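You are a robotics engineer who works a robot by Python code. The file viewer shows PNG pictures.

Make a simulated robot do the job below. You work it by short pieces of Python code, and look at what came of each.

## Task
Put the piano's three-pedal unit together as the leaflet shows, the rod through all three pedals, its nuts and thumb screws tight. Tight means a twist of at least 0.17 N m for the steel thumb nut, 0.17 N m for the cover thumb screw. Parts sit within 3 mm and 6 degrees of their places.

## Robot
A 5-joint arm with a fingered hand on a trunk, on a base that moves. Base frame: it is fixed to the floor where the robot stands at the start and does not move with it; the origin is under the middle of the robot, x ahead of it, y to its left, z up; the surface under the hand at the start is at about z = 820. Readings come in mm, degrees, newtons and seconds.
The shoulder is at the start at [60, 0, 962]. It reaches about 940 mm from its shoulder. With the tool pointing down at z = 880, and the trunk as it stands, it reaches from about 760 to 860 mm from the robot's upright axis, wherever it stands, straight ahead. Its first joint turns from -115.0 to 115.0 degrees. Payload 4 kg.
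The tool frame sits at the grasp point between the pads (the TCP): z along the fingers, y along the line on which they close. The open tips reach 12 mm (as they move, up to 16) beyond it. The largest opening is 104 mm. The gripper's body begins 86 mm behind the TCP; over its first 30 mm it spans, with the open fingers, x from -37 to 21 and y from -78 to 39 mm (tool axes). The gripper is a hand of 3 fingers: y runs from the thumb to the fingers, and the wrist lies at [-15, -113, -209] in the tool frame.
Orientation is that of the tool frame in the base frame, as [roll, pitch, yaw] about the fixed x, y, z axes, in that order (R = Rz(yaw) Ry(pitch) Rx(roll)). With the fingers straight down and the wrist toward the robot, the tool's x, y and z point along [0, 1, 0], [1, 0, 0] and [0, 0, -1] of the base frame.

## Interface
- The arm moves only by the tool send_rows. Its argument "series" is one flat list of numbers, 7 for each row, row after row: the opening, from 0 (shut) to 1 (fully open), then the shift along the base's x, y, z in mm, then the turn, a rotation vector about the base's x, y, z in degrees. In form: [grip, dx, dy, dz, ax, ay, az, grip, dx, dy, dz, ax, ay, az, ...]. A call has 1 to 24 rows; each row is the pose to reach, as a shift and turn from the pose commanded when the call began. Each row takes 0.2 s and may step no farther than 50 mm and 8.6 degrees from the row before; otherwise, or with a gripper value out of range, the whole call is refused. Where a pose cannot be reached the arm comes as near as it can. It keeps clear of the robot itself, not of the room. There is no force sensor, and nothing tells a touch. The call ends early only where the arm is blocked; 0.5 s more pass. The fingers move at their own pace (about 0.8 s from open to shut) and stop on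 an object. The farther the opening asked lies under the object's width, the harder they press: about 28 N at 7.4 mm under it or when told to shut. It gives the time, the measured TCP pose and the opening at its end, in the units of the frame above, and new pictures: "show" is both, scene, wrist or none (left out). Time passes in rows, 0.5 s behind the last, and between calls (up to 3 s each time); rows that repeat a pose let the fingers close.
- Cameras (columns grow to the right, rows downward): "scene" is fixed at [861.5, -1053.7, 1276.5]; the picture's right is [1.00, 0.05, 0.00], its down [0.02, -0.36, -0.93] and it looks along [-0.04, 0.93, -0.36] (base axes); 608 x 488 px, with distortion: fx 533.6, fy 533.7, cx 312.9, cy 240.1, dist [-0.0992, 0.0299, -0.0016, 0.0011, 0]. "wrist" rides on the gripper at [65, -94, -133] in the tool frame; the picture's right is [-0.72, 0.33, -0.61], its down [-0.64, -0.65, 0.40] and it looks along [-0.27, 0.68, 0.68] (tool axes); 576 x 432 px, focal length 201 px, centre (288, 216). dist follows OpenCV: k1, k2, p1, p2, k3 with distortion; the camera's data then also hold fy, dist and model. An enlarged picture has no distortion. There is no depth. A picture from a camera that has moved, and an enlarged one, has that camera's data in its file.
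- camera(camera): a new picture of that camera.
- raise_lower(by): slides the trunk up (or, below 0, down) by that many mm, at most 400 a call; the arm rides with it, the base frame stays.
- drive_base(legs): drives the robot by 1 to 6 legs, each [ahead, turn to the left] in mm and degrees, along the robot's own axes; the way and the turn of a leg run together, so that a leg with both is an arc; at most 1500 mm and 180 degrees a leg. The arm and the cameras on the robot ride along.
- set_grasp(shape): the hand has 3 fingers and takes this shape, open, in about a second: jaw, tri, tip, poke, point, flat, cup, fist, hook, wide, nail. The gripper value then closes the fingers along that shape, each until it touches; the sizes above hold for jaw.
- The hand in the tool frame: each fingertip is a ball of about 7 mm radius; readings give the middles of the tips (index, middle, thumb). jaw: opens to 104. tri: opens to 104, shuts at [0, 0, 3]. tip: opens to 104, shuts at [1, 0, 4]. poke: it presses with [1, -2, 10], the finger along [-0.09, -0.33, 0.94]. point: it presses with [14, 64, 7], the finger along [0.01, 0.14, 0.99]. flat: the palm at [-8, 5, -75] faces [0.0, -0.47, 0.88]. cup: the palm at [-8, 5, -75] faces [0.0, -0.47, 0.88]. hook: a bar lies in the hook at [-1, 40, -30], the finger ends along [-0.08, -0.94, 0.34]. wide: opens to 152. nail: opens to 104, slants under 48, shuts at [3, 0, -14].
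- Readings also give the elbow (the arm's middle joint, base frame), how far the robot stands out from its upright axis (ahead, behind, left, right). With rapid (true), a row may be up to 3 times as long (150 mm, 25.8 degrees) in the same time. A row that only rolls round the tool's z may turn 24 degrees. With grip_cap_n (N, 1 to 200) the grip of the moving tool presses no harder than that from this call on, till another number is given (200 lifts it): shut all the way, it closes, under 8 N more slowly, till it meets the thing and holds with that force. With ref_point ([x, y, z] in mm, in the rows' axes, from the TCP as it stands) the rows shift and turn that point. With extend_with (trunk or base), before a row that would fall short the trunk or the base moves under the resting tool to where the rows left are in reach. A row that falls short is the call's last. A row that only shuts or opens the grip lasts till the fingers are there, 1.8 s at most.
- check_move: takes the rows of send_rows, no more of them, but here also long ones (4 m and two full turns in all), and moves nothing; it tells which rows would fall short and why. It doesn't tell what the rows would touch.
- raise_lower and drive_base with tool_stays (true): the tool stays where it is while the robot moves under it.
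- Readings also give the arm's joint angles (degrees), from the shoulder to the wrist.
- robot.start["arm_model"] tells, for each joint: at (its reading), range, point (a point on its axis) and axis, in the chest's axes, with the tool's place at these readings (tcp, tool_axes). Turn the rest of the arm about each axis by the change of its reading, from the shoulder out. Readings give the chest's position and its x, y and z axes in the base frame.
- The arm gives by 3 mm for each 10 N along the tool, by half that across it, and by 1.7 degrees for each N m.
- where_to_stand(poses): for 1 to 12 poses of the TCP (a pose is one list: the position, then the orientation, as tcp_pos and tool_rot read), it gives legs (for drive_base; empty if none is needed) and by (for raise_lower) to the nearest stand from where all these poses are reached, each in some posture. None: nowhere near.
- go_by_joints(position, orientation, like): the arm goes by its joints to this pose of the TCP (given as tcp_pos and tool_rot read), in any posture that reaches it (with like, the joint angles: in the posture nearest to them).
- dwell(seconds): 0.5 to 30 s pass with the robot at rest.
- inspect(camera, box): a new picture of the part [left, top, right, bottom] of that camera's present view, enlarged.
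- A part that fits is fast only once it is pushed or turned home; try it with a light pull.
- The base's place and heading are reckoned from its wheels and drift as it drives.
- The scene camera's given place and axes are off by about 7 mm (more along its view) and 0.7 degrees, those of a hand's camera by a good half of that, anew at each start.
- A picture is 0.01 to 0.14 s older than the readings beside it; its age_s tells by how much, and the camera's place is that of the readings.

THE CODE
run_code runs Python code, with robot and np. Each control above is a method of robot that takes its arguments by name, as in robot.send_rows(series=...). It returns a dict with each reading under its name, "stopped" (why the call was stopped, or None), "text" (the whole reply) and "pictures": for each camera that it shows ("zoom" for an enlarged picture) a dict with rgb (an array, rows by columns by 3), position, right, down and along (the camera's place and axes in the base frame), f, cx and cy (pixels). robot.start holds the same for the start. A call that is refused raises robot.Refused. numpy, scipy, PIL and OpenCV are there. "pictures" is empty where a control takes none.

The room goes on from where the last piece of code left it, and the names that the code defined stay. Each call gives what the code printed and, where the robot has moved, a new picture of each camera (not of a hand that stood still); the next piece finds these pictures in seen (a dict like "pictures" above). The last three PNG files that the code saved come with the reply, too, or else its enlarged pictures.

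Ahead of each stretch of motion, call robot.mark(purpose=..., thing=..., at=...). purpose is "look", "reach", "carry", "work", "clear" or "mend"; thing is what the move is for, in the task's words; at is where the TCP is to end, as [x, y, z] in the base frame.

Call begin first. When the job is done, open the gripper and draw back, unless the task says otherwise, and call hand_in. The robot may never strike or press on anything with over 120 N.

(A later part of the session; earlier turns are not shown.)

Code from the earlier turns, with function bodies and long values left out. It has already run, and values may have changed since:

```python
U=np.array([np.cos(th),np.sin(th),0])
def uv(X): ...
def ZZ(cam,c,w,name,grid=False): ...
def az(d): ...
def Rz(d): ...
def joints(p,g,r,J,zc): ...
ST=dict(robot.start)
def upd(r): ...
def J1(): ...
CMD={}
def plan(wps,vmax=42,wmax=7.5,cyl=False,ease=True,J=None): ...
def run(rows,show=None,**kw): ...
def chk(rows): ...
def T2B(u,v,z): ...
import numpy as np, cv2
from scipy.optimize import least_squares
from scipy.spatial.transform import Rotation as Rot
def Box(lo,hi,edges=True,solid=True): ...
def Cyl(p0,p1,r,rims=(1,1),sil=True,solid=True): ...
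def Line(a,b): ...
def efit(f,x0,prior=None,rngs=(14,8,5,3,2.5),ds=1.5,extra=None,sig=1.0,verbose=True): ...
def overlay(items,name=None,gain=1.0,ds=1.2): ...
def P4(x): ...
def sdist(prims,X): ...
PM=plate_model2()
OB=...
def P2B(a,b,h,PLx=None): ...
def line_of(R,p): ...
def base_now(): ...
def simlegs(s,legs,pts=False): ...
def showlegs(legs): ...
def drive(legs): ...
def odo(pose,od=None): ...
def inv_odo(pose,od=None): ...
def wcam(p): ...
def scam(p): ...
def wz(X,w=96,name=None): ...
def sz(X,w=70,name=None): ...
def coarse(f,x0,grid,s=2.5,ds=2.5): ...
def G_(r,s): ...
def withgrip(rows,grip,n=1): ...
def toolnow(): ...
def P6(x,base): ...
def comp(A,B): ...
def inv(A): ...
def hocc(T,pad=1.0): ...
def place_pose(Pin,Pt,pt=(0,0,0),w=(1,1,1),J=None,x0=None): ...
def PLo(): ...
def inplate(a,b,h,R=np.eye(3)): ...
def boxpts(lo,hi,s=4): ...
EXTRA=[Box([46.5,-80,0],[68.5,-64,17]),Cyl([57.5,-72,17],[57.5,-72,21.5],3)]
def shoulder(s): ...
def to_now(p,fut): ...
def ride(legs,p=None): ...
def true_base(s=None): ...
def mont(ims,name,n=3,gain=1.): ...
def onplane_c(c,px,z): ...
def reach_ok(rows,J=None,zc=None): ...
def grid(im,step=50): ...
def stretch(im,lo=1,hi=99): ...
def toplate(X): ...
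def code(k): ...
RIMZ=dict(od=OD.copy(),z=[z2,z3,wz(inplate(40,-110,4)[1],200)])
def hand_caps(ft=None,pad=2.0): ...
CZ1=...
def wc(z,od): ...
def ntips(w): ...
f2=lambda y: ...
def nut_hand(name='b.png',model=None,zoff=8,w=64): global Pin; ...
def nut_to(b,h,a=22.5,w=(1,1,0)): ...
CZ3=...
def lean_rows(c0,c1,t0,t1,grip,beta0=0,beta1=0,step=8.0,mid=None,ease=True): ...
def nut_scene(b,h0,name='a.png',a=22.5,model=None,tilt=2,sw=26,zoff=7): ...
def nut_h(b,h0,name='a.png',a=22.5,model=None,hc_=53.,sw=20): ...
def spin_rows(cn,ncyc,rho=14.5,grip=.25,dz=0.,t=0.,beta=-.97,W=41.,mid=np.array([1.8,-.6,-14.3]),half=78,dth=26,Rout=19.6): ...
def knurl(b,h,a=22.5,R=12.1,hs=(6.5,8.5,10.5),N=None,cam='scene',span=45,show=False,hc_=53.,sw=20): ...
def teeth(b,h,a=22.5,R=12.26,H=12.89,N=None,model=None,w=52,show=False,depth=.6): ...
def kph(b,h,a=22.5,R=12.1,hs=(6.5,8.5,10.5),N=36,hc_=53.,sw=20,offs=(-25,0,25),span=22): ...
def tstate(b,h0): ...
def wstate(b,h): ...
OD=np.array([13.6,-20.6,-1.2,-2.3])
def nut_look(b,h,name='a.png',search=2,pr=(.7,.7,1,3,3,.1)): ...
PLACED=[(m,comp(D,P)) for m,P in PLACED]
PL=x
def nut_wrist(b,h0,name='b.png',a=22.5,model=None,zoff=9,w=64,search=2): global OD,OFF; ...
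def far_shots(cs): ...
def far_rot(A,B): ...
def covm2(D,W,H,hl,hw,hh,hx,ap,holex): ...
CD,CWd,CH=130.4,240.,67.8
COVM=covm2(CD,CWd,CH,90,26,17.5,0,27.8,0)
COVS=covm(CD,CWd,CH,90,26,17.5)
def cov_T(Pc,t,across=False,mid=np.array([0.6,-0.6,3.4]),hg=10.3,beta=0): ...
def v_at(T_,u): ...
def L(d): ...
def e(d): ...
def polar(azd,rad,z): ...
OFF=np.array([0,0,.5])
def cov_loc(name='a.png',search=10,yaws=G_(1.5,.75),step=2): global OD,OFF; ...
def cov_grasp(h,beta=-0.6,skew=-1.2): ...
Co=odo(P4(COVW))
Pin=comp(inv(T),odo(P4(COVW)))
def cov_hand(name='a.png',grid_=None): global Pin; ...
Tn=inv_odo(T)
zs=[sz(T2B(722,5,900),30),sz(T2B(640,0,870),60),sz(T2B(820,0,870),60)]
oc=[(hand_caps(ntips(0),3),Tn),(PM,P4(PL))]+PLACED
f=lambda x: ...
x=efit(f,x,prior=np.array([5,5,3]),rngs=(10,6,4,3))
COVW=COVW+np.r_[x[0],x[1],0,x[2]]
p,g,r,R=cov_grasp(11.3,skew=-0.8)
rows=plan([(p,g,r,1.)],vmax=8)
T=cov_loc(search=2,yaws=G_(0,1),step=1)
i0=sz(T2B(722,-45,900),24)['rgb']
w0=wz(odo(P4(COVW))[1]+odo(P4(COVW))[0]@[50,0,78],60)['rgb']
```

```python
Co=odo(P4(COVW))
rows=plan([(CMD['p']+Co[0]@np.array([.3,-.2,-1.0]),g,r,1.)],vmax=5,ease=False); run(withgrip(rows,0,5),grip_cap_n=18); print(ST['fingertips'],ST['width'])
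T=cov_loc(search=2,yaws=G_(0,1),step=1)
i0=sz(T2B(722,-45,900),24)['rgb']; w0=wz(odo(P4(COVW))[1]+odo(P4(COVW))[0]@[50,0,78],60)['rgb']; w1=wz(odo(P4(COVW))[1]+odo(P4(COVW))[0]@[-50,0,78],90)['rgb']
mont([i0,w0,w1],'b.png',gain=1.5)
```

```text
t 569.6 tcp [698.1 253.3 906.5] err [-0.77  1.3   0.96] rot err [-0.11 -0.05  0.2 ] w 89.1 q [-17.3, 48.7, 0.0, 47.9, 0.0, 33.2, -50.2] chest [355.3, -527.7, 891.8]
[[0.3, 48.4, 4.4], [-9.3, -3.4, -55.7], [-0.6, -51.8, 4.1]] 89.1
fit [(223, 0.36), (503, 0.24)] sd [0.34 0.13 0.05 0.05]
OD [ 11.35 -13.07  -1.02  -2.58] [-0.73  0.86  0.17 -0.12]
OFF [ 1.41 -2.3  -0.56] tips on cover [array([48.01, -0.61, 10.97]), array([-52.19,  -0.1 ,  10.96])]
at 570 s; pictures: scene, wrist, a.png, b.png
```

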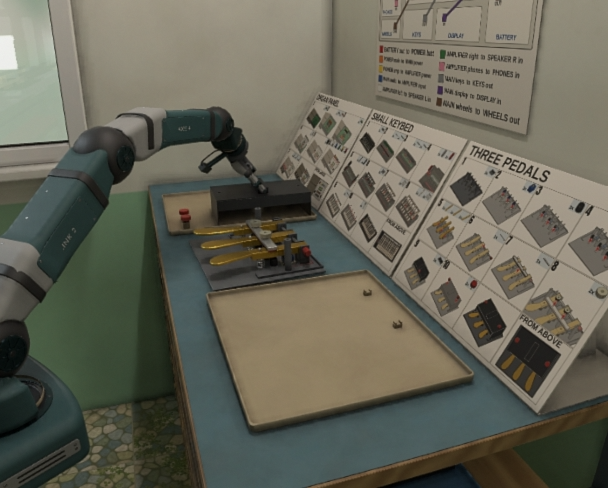

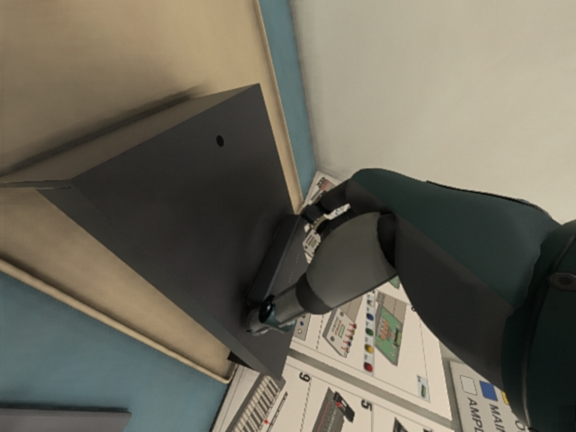

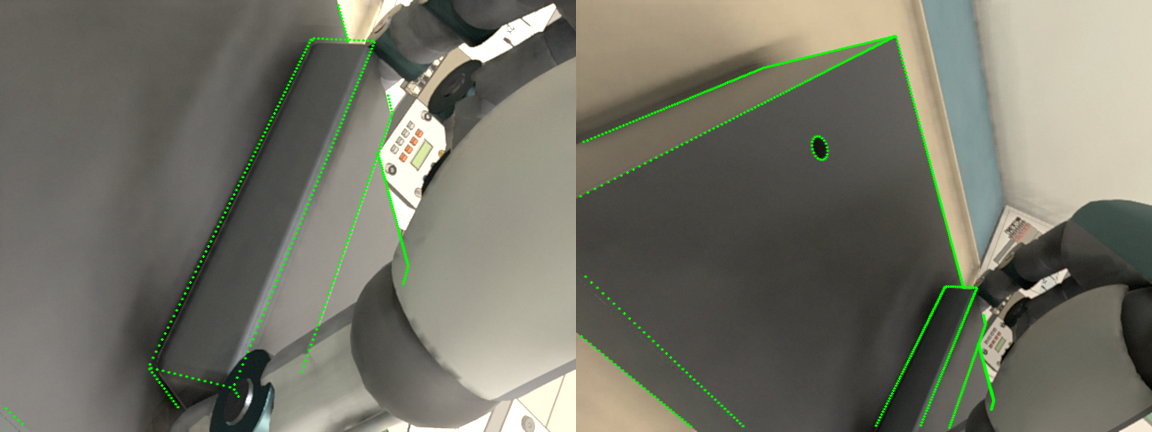

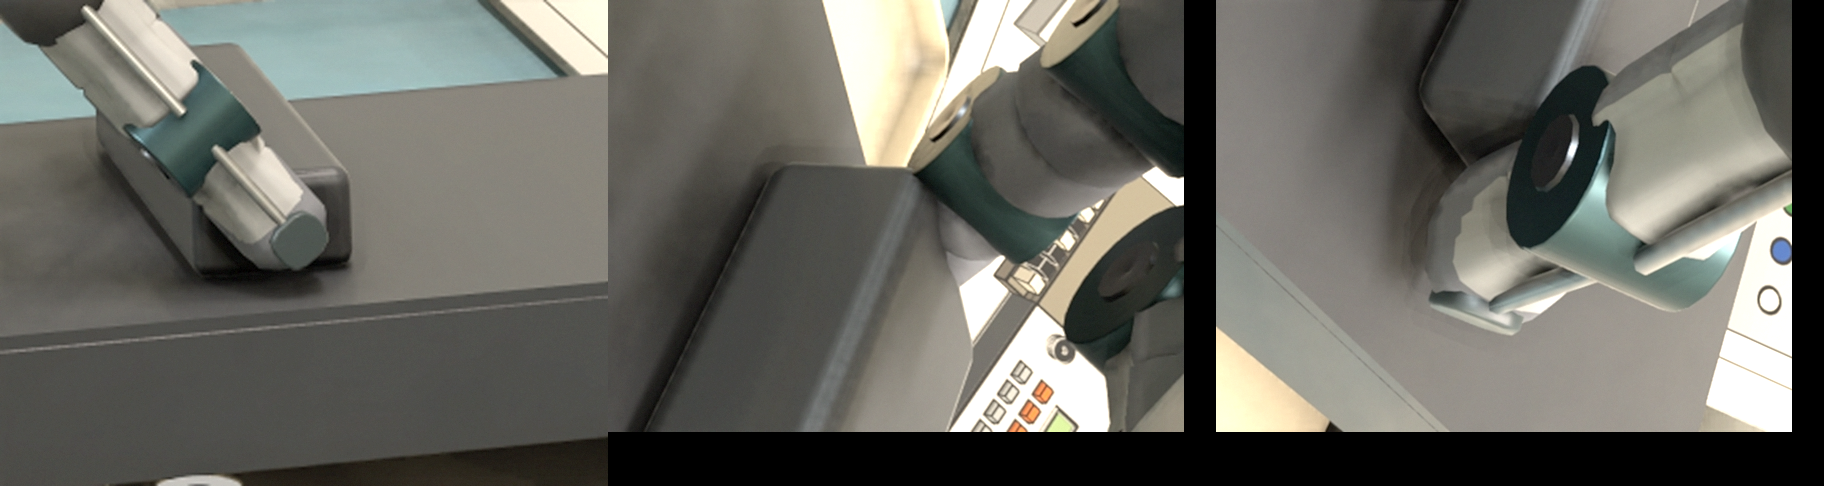

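```python
Pin=comp(inv(T),odo(P4(COVW)))
robot.mark(purpose='carry',thing='cover',at=[float(v) for v in inplate(47.5,0,78)[1]])
rows=plan([(CMD['p']+[0,0,16]-2*U,g,r,0)],vmax=4); run(rows); print(ST['fingertips'],ST['width'])
T=cov_hand()
zs=sz(inv_odo(comp(T,Pin))[1]+[0,0,40],120); overlay([(scam(zs),COVM,inv_odo(comp(T,Pin)),[])],'b.png',gain=1.2)
```

```text
t 571.4 tcp [697.  251.6 921.2] err [-0.01  0.32 -0.34] rot err [-0.29  0.    0.18] w 89.0 q [-17.4, 48.4, 0.0, 46.1, 0.0, 35.4, -50.2] chest [355.3, -527.6, 891.8]
[[-0.6, 48.1, 4.9], [-8.9, -3.0, -58.2], [1.8, -50.6, 3.9]] 89.0
fit [(207, 0.74), (583, 0.26)] sd [0.09 0.04 0.06 0.05 0.08 0.05]
in hand [ 0.02  0.61  0.04  1.15  0.48 -0.33]
cover [715.41   2.36 838.79] [ 1.27  0.67 88.16] tips [array([47.68, -1.95, 11.51]), array([-50.98,   1.02,   9.22])]
at 571 s; pictures: scene, wrist, a.png, b.png
```

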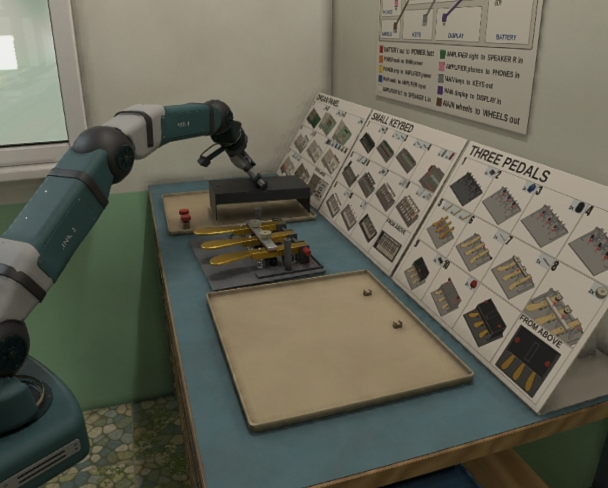

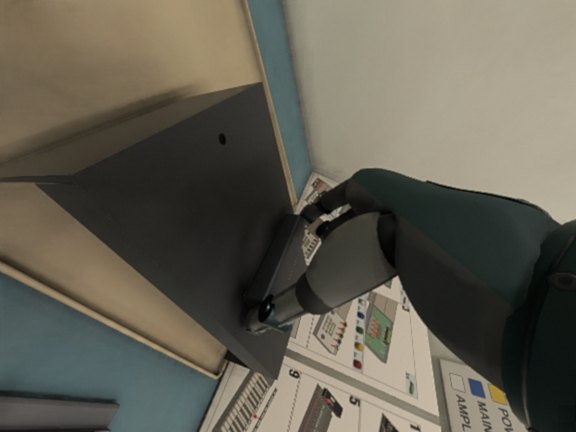

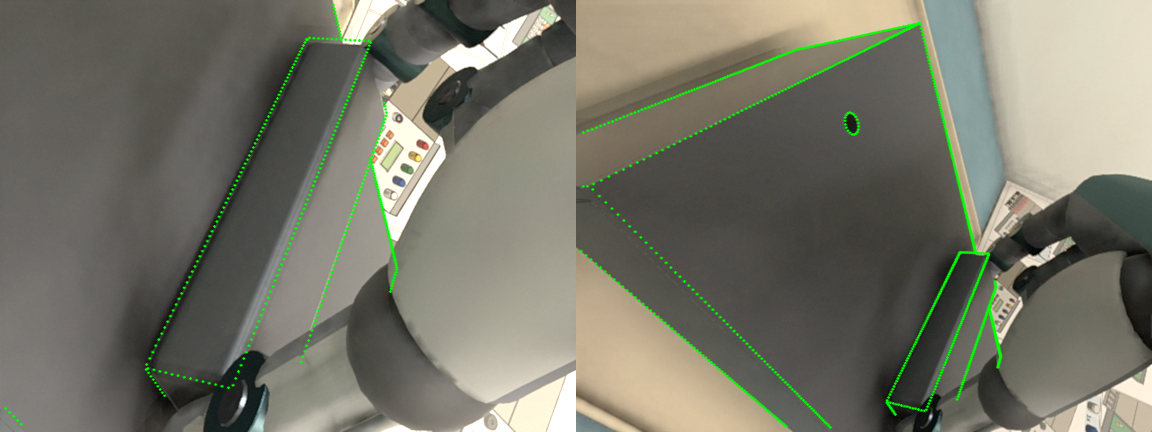

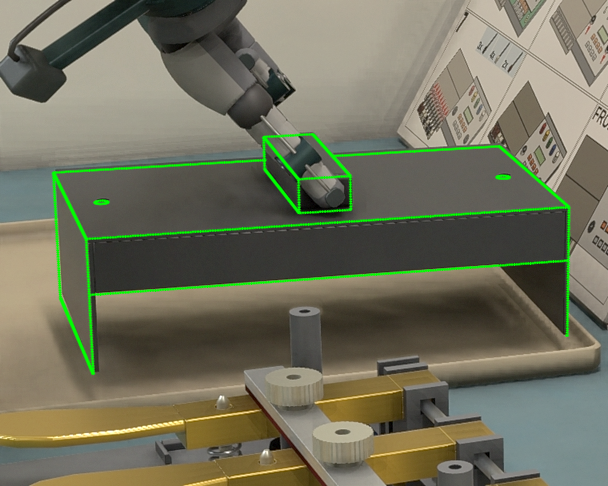

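```python
def cov_seat(h=0.): return inplate(47.5,0,h)
def lvl(Pin):
    # tool pose that sets the cover level and square
    return comp(cov_seat(),inv(Pin))
Tt=lvl(Pin); Wl,al=line_of(*Tt); n=np.array([-al[1],al[0]]); tb=true_base(); print(tb,'t',np.degrees(np.arcsin(Tt[0][2,0])),[round(v_at(inv_odo(Tt),u)) for u in (160,170,180,190)])
for turn,arc,fw,uu in ((-40,70,10,140),(-45,70,15,143),(-35,70,5,135),(-50,75,15,144)):
    def L(d): return [[-96,90-tb[2]],[d[0],0],[arc,turn],[d[1],0]]
    def e(d): s=simlegs(base_now(),L(d)); return [(shoulder(s)[:2]-Wl)@n,true_base(s)[0]-uu]
    legs=L(least_squares(e,[700.,10]).x); showlegs(legs); print(true_base(simlegs(base_now(),legs)))
CP=np.vstack([boxpts([-65,-120,0],[65,120,68],10)])
OBW2=[(OB+EXTRA,P4(PL)),([Cyl([0,0,0],[0,0,40],14)],(np.eye(3),T2B(525,-10,825))),([Cyl([0,0,0],[0,0,40],14)],(np.eye(3),T2B(525,50,825)))]
def held_clear(rows,pts=CP):
    o=[]
    for q in rows:
        H=comp((q[2],q[1]-OFF),Pin); X=pts@H[0].T+H[1]; d=1e9
        for m,Pw in OBW2: I_=inv(odo(Pw)); d=min(d,sdist(m,X@I_[0].T+I_[1]).min())
        Hw=inv_odo(H); Y=np.array([uv(x) for x in pts@Hw[0].T+Hw[1]]); o.append((round(d),round(Y[:,0].max())))
    return o
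print(az(CMD['p']-J1())-21.3,np.linalg.norm((CMD['p']-J1())[:2]),base_now()[2]-21.3)
```

```text
[ 142.72 -627.12   32.62] t -37.357214681114854 [146, 139, 132, 125]
legs [[-96.0, 57.4], [708.8, 0.0], [70.0, -40.0], [28.0, 0.0]] centre [168.8   92.71] heading 47.4 shoulder [209.4  136.89] gaps (21, 34)
[140.    86.82  50.  ]
legs [[-96.0, 57.4], [711.9, 0.0], [70.0, -45.0], [26.0, 0.0]] centre [171.73  91.15] heading 42.4 shoulder [216.03 131.62] gaps (17, 35)
[143.    85.39  45.  ]
legs [[-96.0, 57.4], [709.9, 0.0], [70.0, -35.0], [27.4, 0.0]] centre [163.96  96.36] heading 52.4 shoulder [200.55 143.91] gaps (25, 34)
[135.    90.25  55.  ]
legs [[-96.0, 57.4], [715.6, 0.0], [75.0, -50.0], [19.3, 0.0]] centre [172.76  91.68] heading 37.4 shoulder [220.41 128.14] gaps (17, 35)
[144.    85.97  40.  ]
46.1325444347968 792.7228846246253 30.04108653109112
at 571 s; pictures: none, as the robot has not moved
```

```python
g,r=CMD['g'],CMD['r']
rows=plan([(polar(46.5,765,965),g,r,0),(polar(43,700,1004),g,r,0),(polar(20,570,1008),g,r,0),(polar(-26,545,1000),g,r,0)],vmax=34,cyl=True); print(len(rows),reach_ok(rows),chk(rows),held_clear(rows))
```

```text
wrist dist 479 664 q2 [-1, 46] q4max 106 q6 [25, 36]
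27 True ['every row is in reach', "would fall short: row 1 (row 1: the arm can't take that pose from this posture; short by 716.0 mm and 64.0 degrees; another posture of the arm reaches the last pose; with extend_with the robot looks for a place from which the rows are in reach)"] [(49, 832), (41, 818), (43, 809), (28, 808), (31, 810), (32, 814), (32, 820), (33, 825), (34, 830), (37, 836), (34, 842), (34, 848), (35, 856), (35, 865), (35, 871), (35, 875), (37, 877), (56, 877), (84, 874), (114, 869), (146, 862), (177, 853), (205, 842), (234, 828), (265, 812), (289, 797), (301, 790)]
at 571 s; pictures: scene, wrist
```

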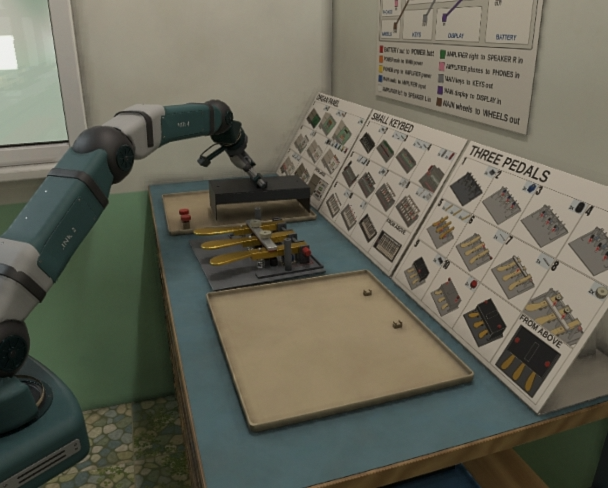

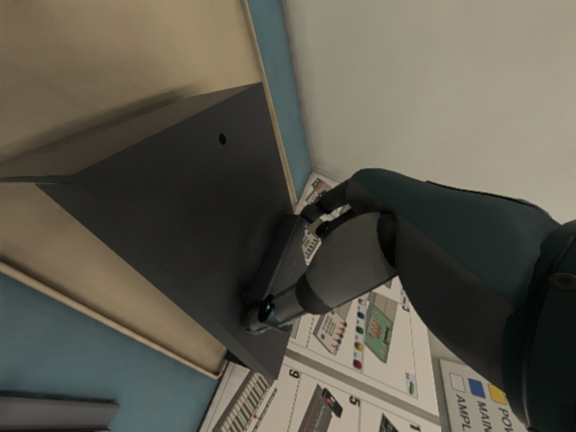

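```python
rows=plan([(polar(46.8,770,965),g,r,0),(polar(46,725,1003),g,r,0)],vmax=24,cyl=True); print(len(rows),held_clear(rows)); run(rows); print(ST['fingertips'],ST['width'])
T=cov_hand()
```

```text
6 [(51, 834), (42, 823), (43, 813), (50, 805), (46, 799), (43, 796)]
t 573.0 tcp [ 672.7  189.6 1002.4] err [ 0.14  1.51 -0.6 ] rot err [-0.18 -0.07  0.16] w 89.4 q [-17.4, 32.0, 0.0, 61.0, 0.0, 36.9, -50.3] chest [355.3, -527.6, 891.8]
[[0.7, 48.6, 5.5], [-8.9, -3.0, -58.2], [0.2, -51.0, 3.6]] 89.4
fit [(218, 0.58), (571, 0.23)] sd [0.09 0.05 0.06 0.04 0.08 0.05]
in hand [-0.06 -0.05 -0.11  0.41  0.28  0.25]
cover [671.9  -48.95 920.56] [ 1.58  0.87 88.49] tips [array([48.26, -1.44, 10.61]), array([-51.35,   0.21,  10.28])]
at 573 s; pictures: scene, wrist, a.png
```

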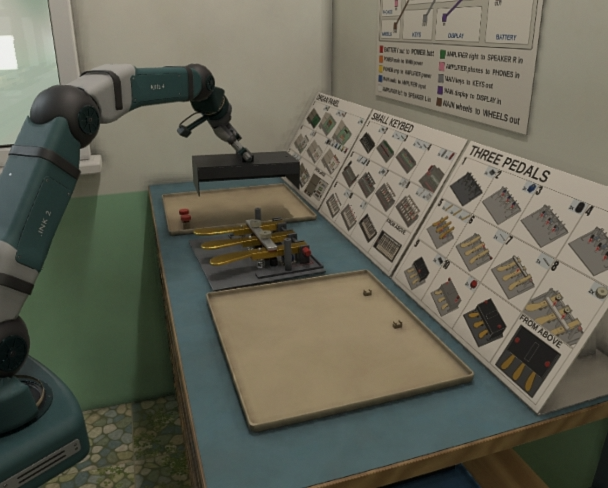

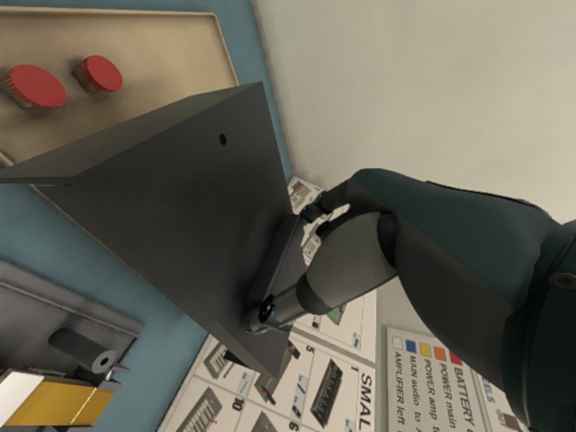

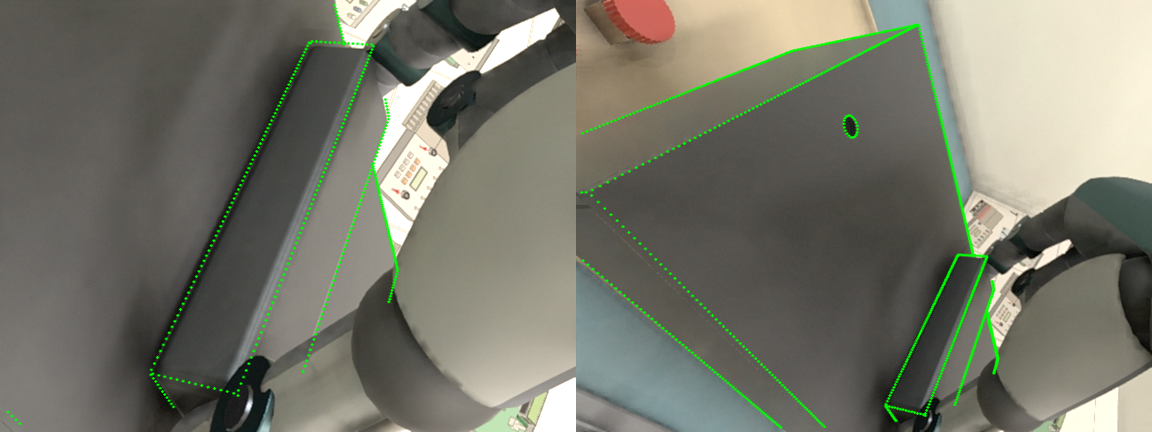

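```python
SZ1=dict(od=OD.copy(),T=T,z=[ZZ('wrist',(45,87),90,None),ZZ('wrist',(100,73),70,None)])
rows=plan([(polar(38,630,1008),g,r,0),(polar(15,540,1008),g,r,0),(polar(-26,535,1003),g,r,0)],vmax=34,cyl=True); print(len(rows),reach_ok(rows),held_clear(rows))
assert len(rows)<=24
print(chk(rows)); run(rows); print(ST['fingertips'],ST['width'])
T=cov_hand(); mont([z['rgb'] for z in SZ1['z']],'c.png',gain=1.2)
```

```text
wrist dist 473 623 q2 [-2, 29] q4max 107 q6 [25, 35]
24 True [(33, 795), (32, 795), (33, 796), (33, 799), (33, 805), (35, 811), (37, 817), (34, 822), (34, 827), (34, 832), (34, 838), (35, 846), (36, 853), (39, 858), (52, 860), (78, 859), (108, 856), (139, 850), (171, 842), (202, 832), (231, 818), (261, 803), (285, 789), (297, 781)]
['every row is in reach']
t 578.2 tcp [ 926.6 -523.2 1003.2] err [0.62 1.38 0.2 ] rot err [-0.01  0.33  0.31] w 89.4 q [54.0, -2.3, 0.0, 106.6, 0.0, 25.7, -50.1] chest [355.5, -527.9, 891.8]
[[0.6, 46.3, 4.6], [-8.9, -3.0, -58.2], [1.4, -51.4, 4.2]] 89.4
fit [(227, 0.66), (594, 0.24)] sd [0.09 0.06 0.07 0.05 0.07 0.05]
in hand [-0.89  0.22 -0.48  0.84 -0.46 -0.61]
cover [ 683.99 -803.19  921.56] [ 2.63  0.54 16.45] tips [array([46.85, -0.65, 11.46]), array([-50.84,   0.03,   9.95])]
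at 578 s; pictures: scene, wrist, a.png, c.png
```

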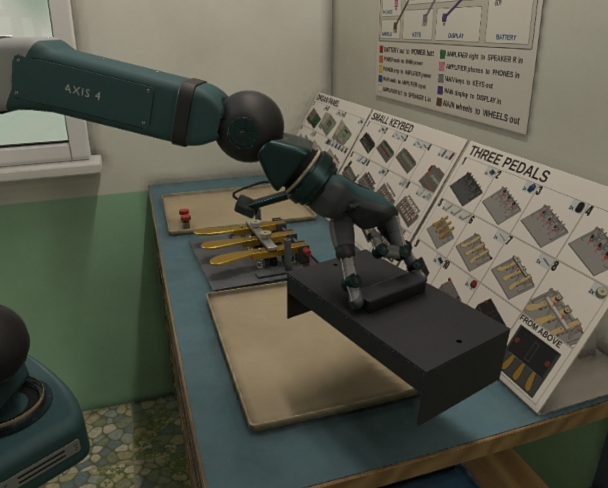

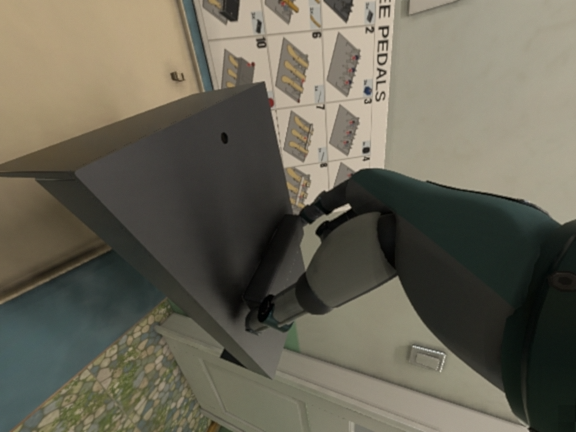

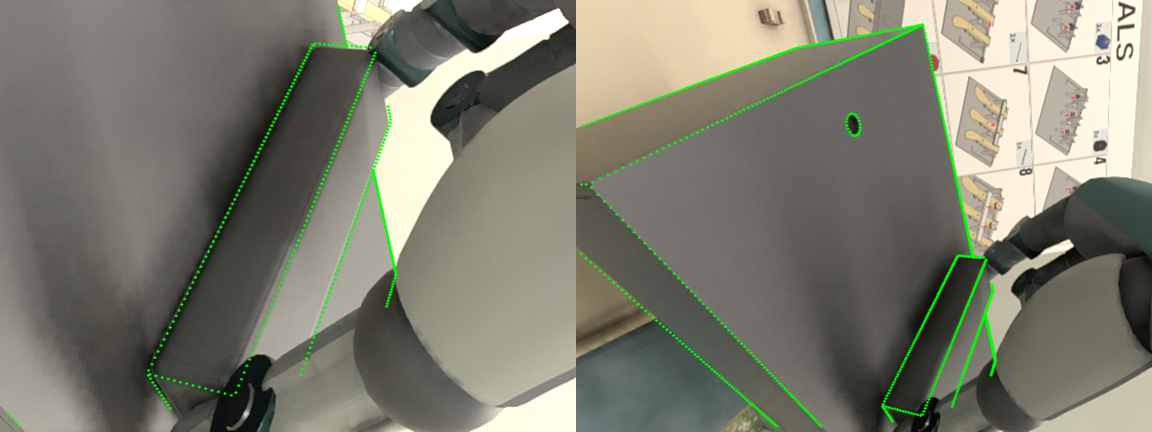

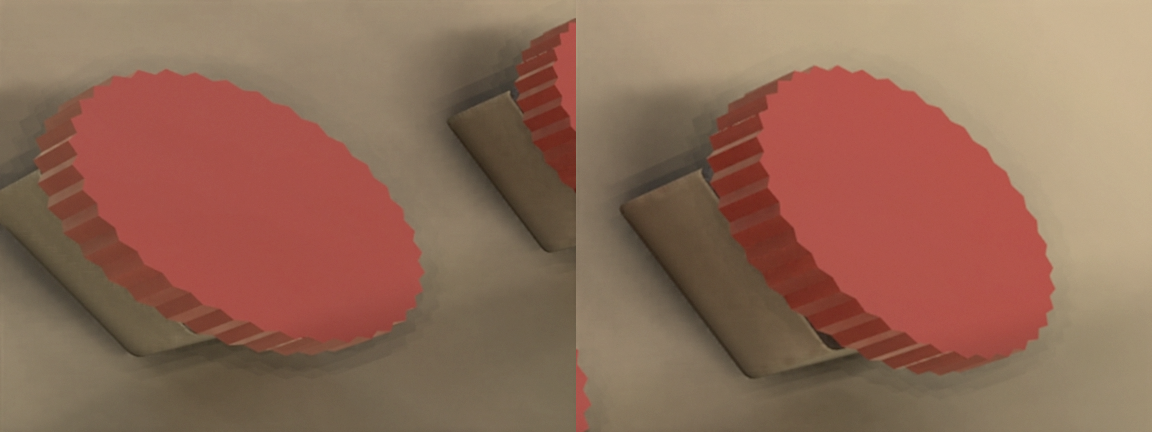

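```python
tb=true_base(); legs=[[-96,90-tb[2]]]; showlegs(legs); ride(legs); drive(legs); print(true_base(),ST['fingertips'])
T=cov_hand()
```

```text
legs [[-96.0, 57.4]] centre [  91.68 -699.64] heading 87.4 shoulder [  94.38 -639.7 ] gaps (25, 754)
tcp rides u 612.0 686.0 v -801.0 -440.0 z 1003.0
 t 581.4 base [ 337.7  -619.3   108.54] shoulder [  92.56 -639.74  892.09] heading 87.24184719021436 tcp [ 550.3  -361.17 1004.  ] w 88.4
[  96.62 -708.32   89.82] [[0.6, 46.3, 4.6], [-8.9, -3.0, -58.2], [1.4, -51.4, 4.2]]
fit [(206, 0.41), (487, 0.42)] sd [0.13 0.1  0.08 0.06 0.08 0.07]
in hand [ 0.18 -0.1  -0.42  0.78  0.04  0.29]
cover [ 537.51 -347.1   921.01] [ 3.48  0.17 73.76] tips [array([46.67, -0.76, 11.92]), array([-51.01,   0.39,  10.33])]
at 581 s; pictures: scene, wrist, a.png
```

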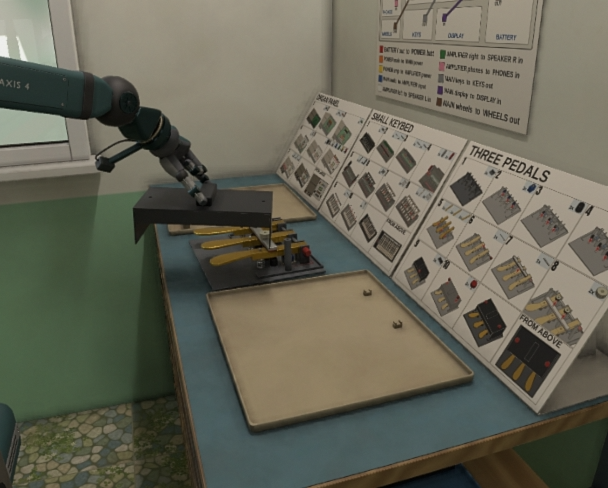

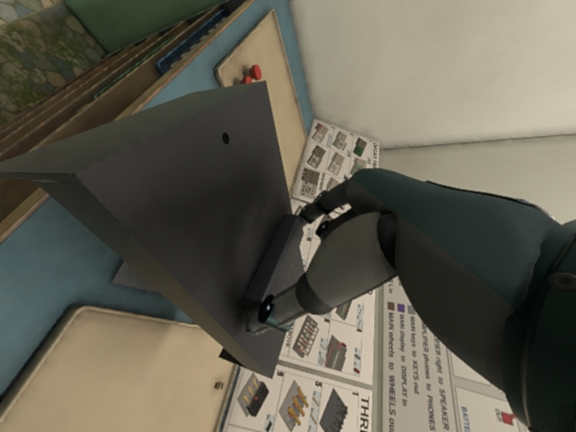

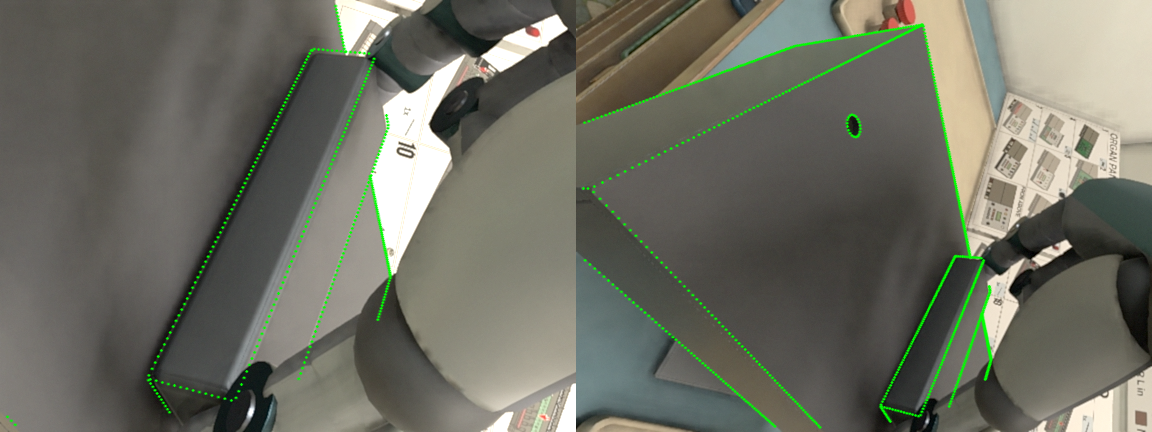

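```python
tb=true_base()
def L(d): return [[d[0],90-tb[2]],[80,-41],[d[1],0]]
def e(d): s=true_base(simlegs(base_now(),L(d))); return [s[0]-142,s[1]-97]
legs=L(least_squares(e,[700.,10]).x); showlegs(legs); fut=simlegs(base_now(),legs); print(true_base(fut))
Jf=shoulder(fut); pp=place_pose(Pin,cov_seat(0),pt=(0,0,40),w=(.3,1,10),J=Jf); print(pp[1:3],pp[4],joints(pp[0],pp[1],pp[2],Jf,892.))
ph=pp[0].copy(); ph[2]=1006; pn=to_now(ph,fut); print(uv(pn)); ride(legs,pn)
rows=plan([(pn,g,r,0)],vmax=36,cyl=True); print(len(rows),chk(rows),held_clear(rows)); run(rows)
drive(legs); print(true_base(),ST['fingertips'])
T=cov_hand(grid_={3:G_(5,1),4:G_(3,1),5:G_(2,1)})
```

```text
legs [[712.6, 0.2], [80.0, -41.0], [25.7, 0.0]] centre [171.26 102.79] heading 46.4 shoulder [212.62 146.26] gaps (19, 24)
[142.  97.  49.]
(np.float64(52.08426264720429), np.float64(-52.338688335336926)) [ 0.75 -0.05  0.  ] (np.float64(-17.908293740914093), np.float64(17.824762661657786), np.float64(98.26949745989344), np.float64(11.821477231244472), np.float64(510.6422188590514))
[ 732.22 -640.38 1006.  ]
tcp rides u 679.0 767.0 v -605.0 54.0 z 1006.0
11 ['every row is in reach'] [(23, 690), (24, 717), (26, 743), (34, 767), (44, 788), (54, 807), (63, 824), (70, 839), (89, 852), (111, 860), (124, 864)]
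t 584.1 tcp [ 913.9 -328.9 1003.3] err [-0.92  1.75 -2.7 ] rot err [ 0.03 -0.04  0.01] w 88.6 q [85.6, 14.9, 0.0, 85.8, 0.0, 28.9, -50.0] chest [337.8, -619.2, 892.1]
 t 590.4 base [136.3  148.3   66.97] shoulder [222.79 131.58 891.58] heading 45.670684968345284 tcp [ 699.51 -291.19 1004.7 ] w 88.3
[152.23  83.32  48.25] [[1.2, 45.8, 4.8], [-8.9, -3.0, -58.2], [1.4, -51.4, 4.2]]
fit [(236, 0.66), (593, 0.3)] sd [0.1  0.08 0.07 0.06 0.06 0.07]
in hand [-0.32  0.01 -0.76 -0.45 -0.63 -0.35]
cover [ 686.81 -270.5   920.74] [ 2.86 -0.41  0.15] tips [array([46.52, -0.16, 11.62]), array([-50.68,   0.06,  11.65])]
at 590 s; pictures: scene, wrist, a.png
```

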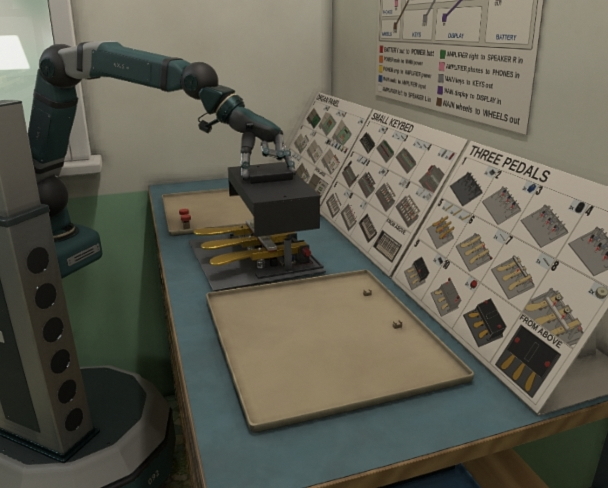

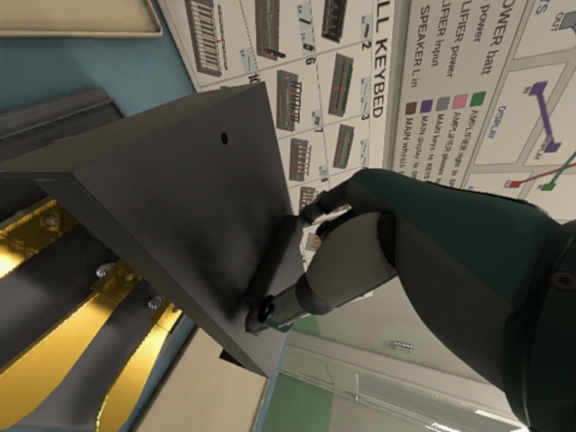

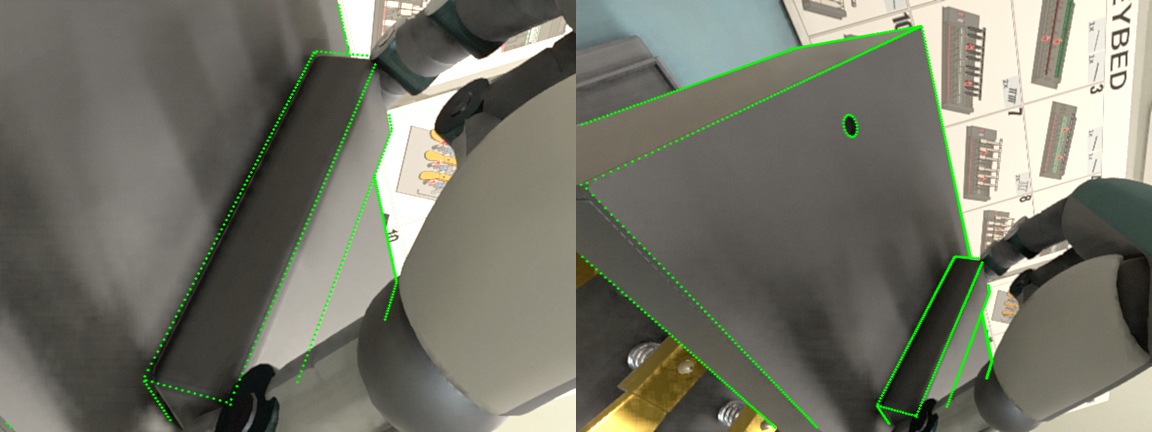

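```python
PL_old=np.array([685.35,-6.18,828.08,24.26])
rc=[wc(RIMZ['z'][0],RIMZ['od']),wc(RIMZ['z'][1],RIMZ['od']),wc(CZ1['z'][2],CZ1['od']),wc(CZ1['z'][3],CZ1['od']),wc(CZ3['z'][2],CZ3['od']),wc(CZ3['z'][3],CZ3['od'])]
def toold(X): I_=inv(P4(PL_old)); return I_[0]@X+I_[1]
s1=sz(P2B(-20,-118,3),24); s2=sz(P2B(112,-120,3),24)
mont([grid(stretch(c['rgb'])) for c in rc]+[grid(stretch(s1['rgb'])),grid(stretch(s2['rgb']))],'a.png',n=3)
print([ (q['k'],np.round(q['lo'],1).tolist(),np.round(q['hi'],1).tolist()) for q in OB if q['k']=='box' and q['hi'][2]<12])
```

```text
[('box', [-125.0, -135.0, -9.0], [112.0, 135.0, 0.0]), ('box', [43.5, -83.0, 0.0], [71.5, -61.0, 4.8]), ('box', [43.5, -11.0, 0.0], [71.5, 11.0, 4.8]), ('box', [43.5, 61.0, 0.0], [71.5, 83.0, 4.8])]
at 590 s; pictures: a.png
```

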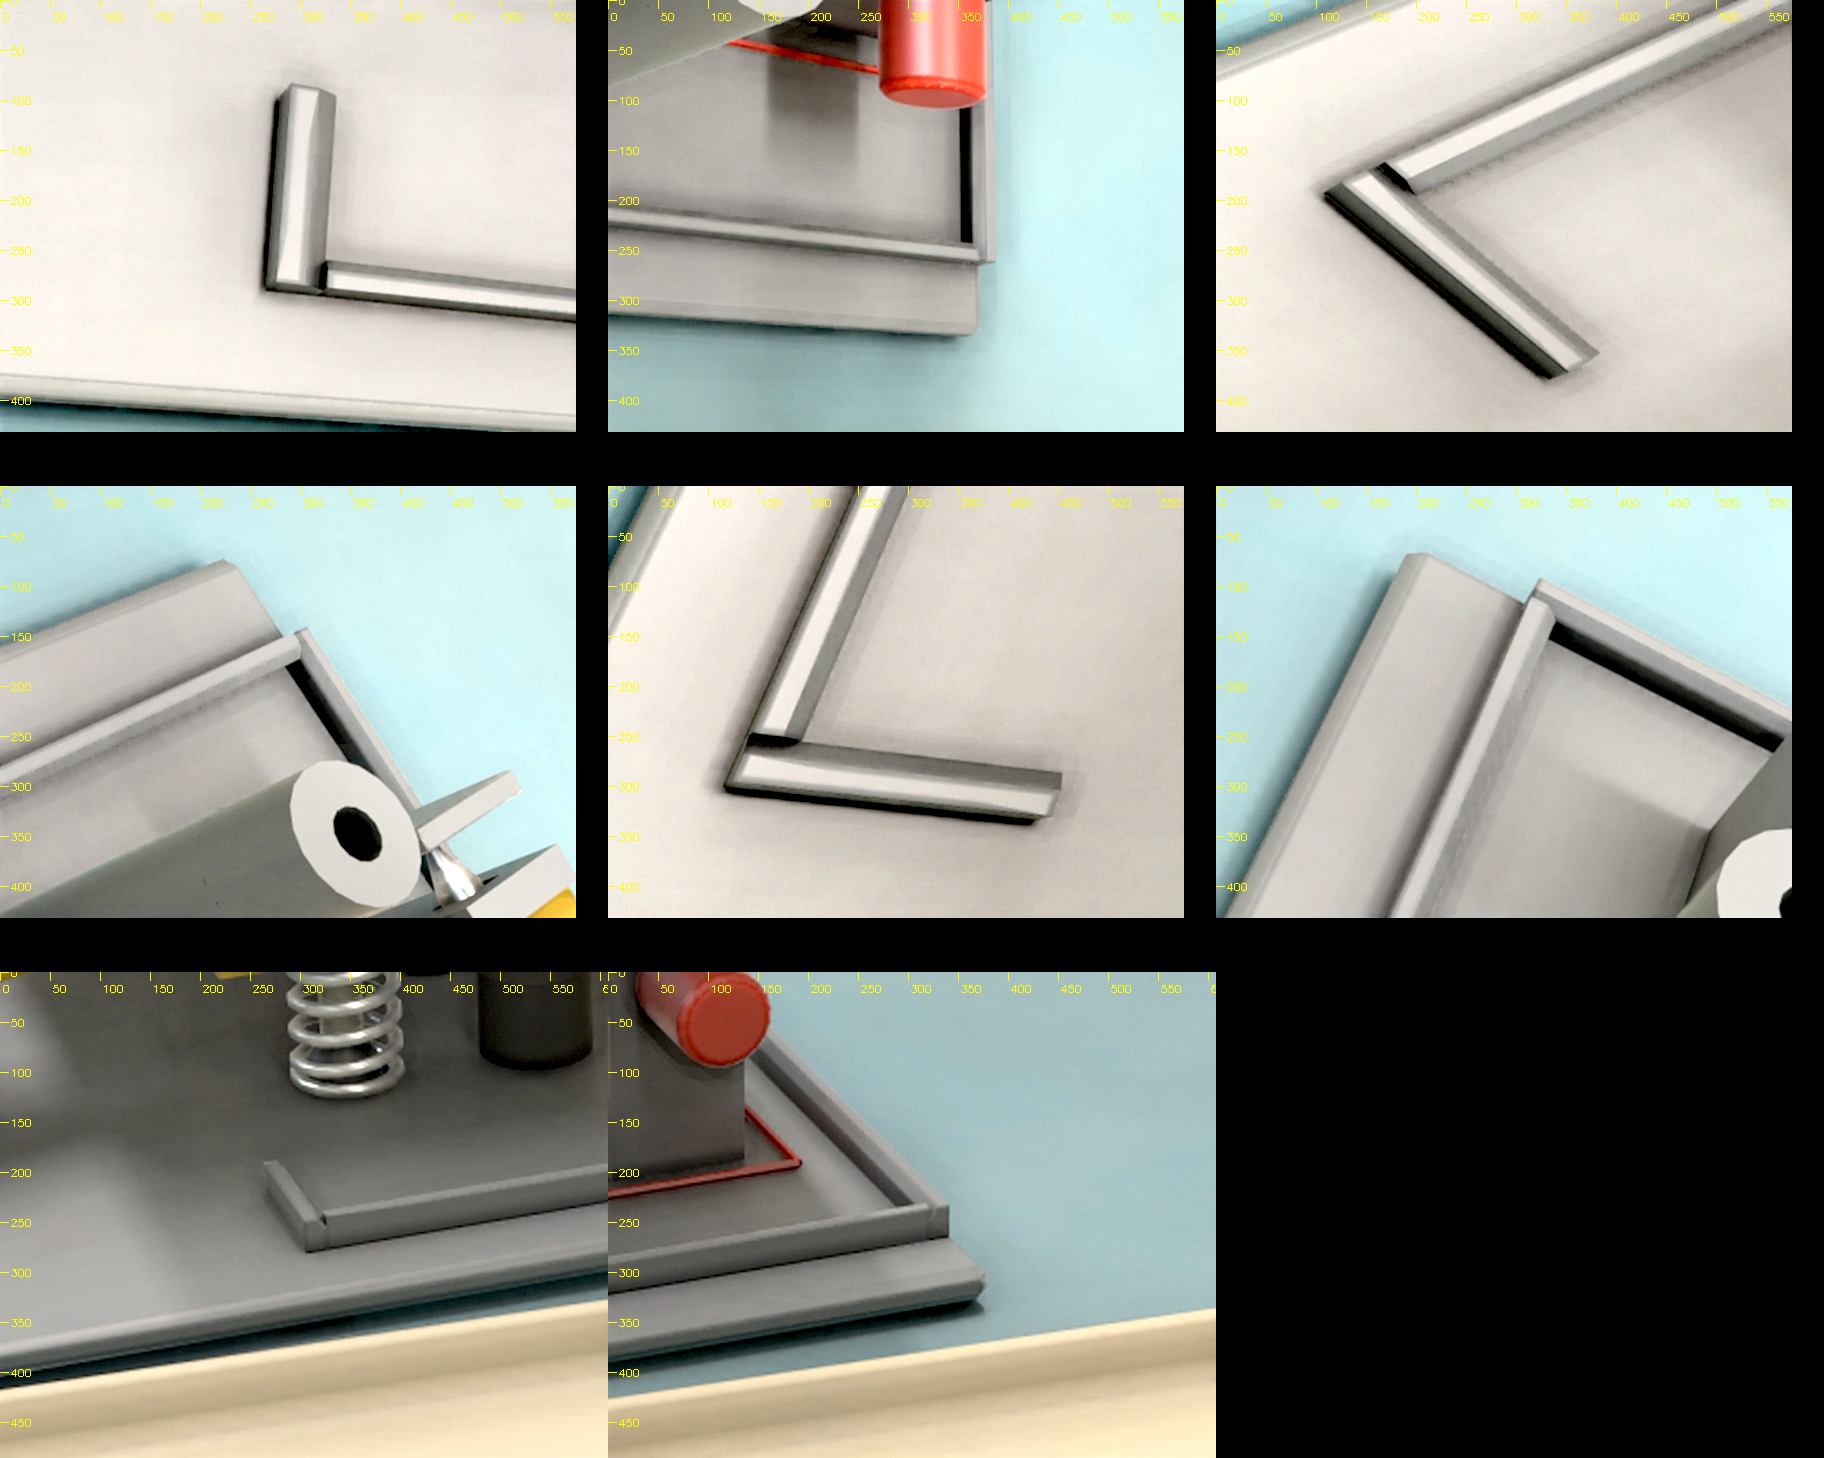

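```python
z0=PL_old[2]
print('R front outer foot',toold(onplane_c(rc[0],(266,289),z0)),'L front outer foot',toold(onplane_c(rc[2],(108,197),z0)),toold(onplane_c(rc[4],(116,303),z0)),'stub end',toold(onplane_c(rc[2],(334,379),z0)))
print('L back inner foot',toold(onplane_c(rc[5],(332,152),z0)),toold(onplane_c(rc[3],(286,180),z0)),'L back outer top',toold(onplane_c(rc[5],(323,92),z0+4.5)),toold(onplane_c(rc[3],(305,141),z0+4.5)),'R back outer top',toold(onplane_c(rc[1],(386,264),z0+4.5)))
print('scene feet',toplate(onplane_c(scam(s1),(306,280),z0)),toplate(onplane_c(scam(s2),(341,264),z0)),'plate corner',toold(onplane_c(rc[5],(205,68),z0)))
```

```text
R front outer foot [ -20.89 -123.46    0.  ] L front outer foot [-21.21 123.32   0.  ] [-21.2  123.38   0.  ] stub end [-21.01 104.36   0.  ]
L back inner foot [113.34 120.19   0.  ] [113.77 120.49   0.  ] L back outer top [116.34 123.51   4.5 ] [116.49 123.57   4.5 ] R back outer top [ 116.06 -124.      4.5 ]
scene feet [ -20.84 -123.24   -0.01] [ 116.15 -123.54   -0.01] plate corner [115.7  133.76   0.  ]
at 590 s; pictures: none, as the robot has not moved
```

```python
RIM=[Box([-21.05,-123.45,0],[116.2,-120.5,4.5],edges=False),Box([-21.05,120.5,0],[116.2,123.45,4.5],edges=False),Box([113.3,-123.45,0],[116.2,123.45,4.5],edges=False),Box([-21.05,104.3,0],[-18.1,123.45,4.5],edges=False),Box([-21.05,-123.45,0],[-18.1,-104.3,4.5],edges=False)]
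for s in (-1,1):
    for h in (0.05,4.5): RIM+=[Line([-21.1,s*123.5,h],[116.25,s*123.5,h]),Line([-21.1,s*123.5,h],[-21.1,s*104.3,h])]
RIM+=[Line([116.25,-123.5,4.5],[116.25,123.5,4.5])]
PM2=PM+RIM
def cov_look(name='a.png',search=0,yaws=G_(0,1),step=2,pin_=(1.,1.,1.,2,2,2),podo=(10,10,1.5,1.5)):
    global OD,OFF,Pin
    T=toolnow(); H=comp(T,Pin); Hw=inv_odo(H); hh=(inv(P4(PL))[0]@Hw[1]+inv(P4(PL))[1])[2]
    zw=[wz(H[1]+H[0]@[0,70,CH-10],330),wz(inplate(50,115,10)[1],200),wz(inplate(-15,40,35)[1],240)]
    zsn=[sz(P2B(0,-110,max(hh,0)/2+20),70),sz(P2B(100,-110,max(hh,0)/2+20),70),sz(P2B(47,20,hh+55),90)]; cs=[scam(z) for z in zsn]; cw=[wcam(z) for z in zw]
    piv=(np.eye(3),np.array([0,0,78.])); I3=(np.eye(3),np.zeros(3))
    def Hh(x): return comp(H,comp(piv,comp(P6(x[4:10],I3),inv(piv))))
    def f(x):
        od=x[:4]; Hc=Hh(x); Po=odo(P4(PL),od); plo=[(pm,odo(pp,od)) for pm,pp in PLACED]; ho=hocc(T,1.5)
        ds_=cs[0]['R'][:,0]*x[10]+cs[0]['R'][:,1]*x[11]; sh=lambda P:(P[0],P[1]+ds_); Hs=sh(inv_odo(Hc,od)); hc=(hand_caps(None,2),sh(inv_odo(T,od)))
        return [(c,COVM,Hs,[hc,(PM2,P4(PL))]+PLACED) for c in cs]+[(c,PM2,sh(P4(PL)),[hc,(COVM,Hs)]+PLACED) for c in cs[:2]]+[(c,COVM,Hc,[ho]) for c in cw]+[(c,PM2,Po,[ho,(COVM,Hc)]+plo) for c in cw[1:]]
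    x=np.r_[OD,np.zeros(8)]
    if search: x=coarse(lambda x:f(x)[:3]+f(x)[8:],x,{0:G_(search,step),1:G_(search,step),3:yaws},s=4,ds=4)
    x=efit(f,x,prior=np.r_[podo,pin_,.5,.5],rngs=(12,8,5,3),ds=2.5); print('OD',x[:4],x[:4]-OD,'in hand',x[4:10],'scene',x[10:])
    mont(overlay(f(x)),name,n=3,gain=1.15); OD=x[:4]; Pin=comp(inv(T),Hh(x)); OFF=CMD['p']-T[1]
    Hp=comp(inv(PLo()),comp(T,Pin)); print('OFF',OFF,'rpy',Rot.from_matrix(Hp[0]).as_euler('xyz',degrees=True),'centre foot',Hp[1]-[47.55,0,0])
    print('corner offsets (FL,BL,FR,BR)',[Hp[0]@np.array([i*65.2,j*120,0])+Hp[1]-[47.55+i*65.2,j*120,0] for j in (1,-1) for i in (-1,1)]); I_=inv(Pin); print('tips',[I_[0]@np.array(ST['fingertips'][k])+I_[1]-[0,0,CH] for k in (0,2)]); return T
T=cov_look(search=12,yaws=G_(1,1))
print(true_base())
for w_ in ((1,1,10),(.3,1,10),(1,.3,10),(1,1,1)):
    pp=place_pose(Pin,cov_seat(0),pt=(0,0,30),w=w_); print(w_,pp[1:3],pp[4])
```

```text
fit [(56, 0.28), (50, 0.2), (499, 0.33), (250, 0.42), (238, 0.29), (353, 0.34), (92, 0.18), (120, 0.28), (82, 0.19), (43, 1.84)] sd [0.15 0.06 0.15 0.04 0.06 0.05 0.12 0.02 0.04 0.03 0.04 0.04]
OD [ 18.62 -22.04  -1.04  -2.77] [ 7.27 -8.96 -0.02 -0.19] in hand [ 0.13  0.11  0.08 -0.11  0.12  0.07] scene [ 0.07 -0.08]
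OFF [0.46 0.28 1.24] rpy [ 2.75 -0.29 -2.35] centre foot [-1.11 -4.12 92.74]
corner offsets (FL,BL,FR,BR) [array([ 3.84, -1.68, 98.17]), array([ 3.73, -7.03, 98.84]), array([-5.94, -1.2 , 86.64]), array([-6.05, -6.55, 87.3 ])]
tips [array([46.38, -0.33, 11.64]), array([-50.82,   0.01,  11.46])]
[146.58  92.53  48.44]
(1, 1, 10) (np.float64(51.76739478872055), np.float64(-52.61400681767821)) [ 0.22 -0.18  0.  ]
(0.3, 1, 10) (np.float64(51.56845229993352), np.float64(-52.61118364720356)) [ 0.35 -0.03  0.  ]
(1, 0.3, 10) (np.float64(52.04761120698151), np.float64(-52.609811273161235)) [ 0.04 -0.4   0.  ]
(1, 1, 1) (np.float64(51.76839176598083), np.float64(-52.80288025143544)) [ 0.1  -0.08  0.14]
at 590 s; pictures: a.png
```

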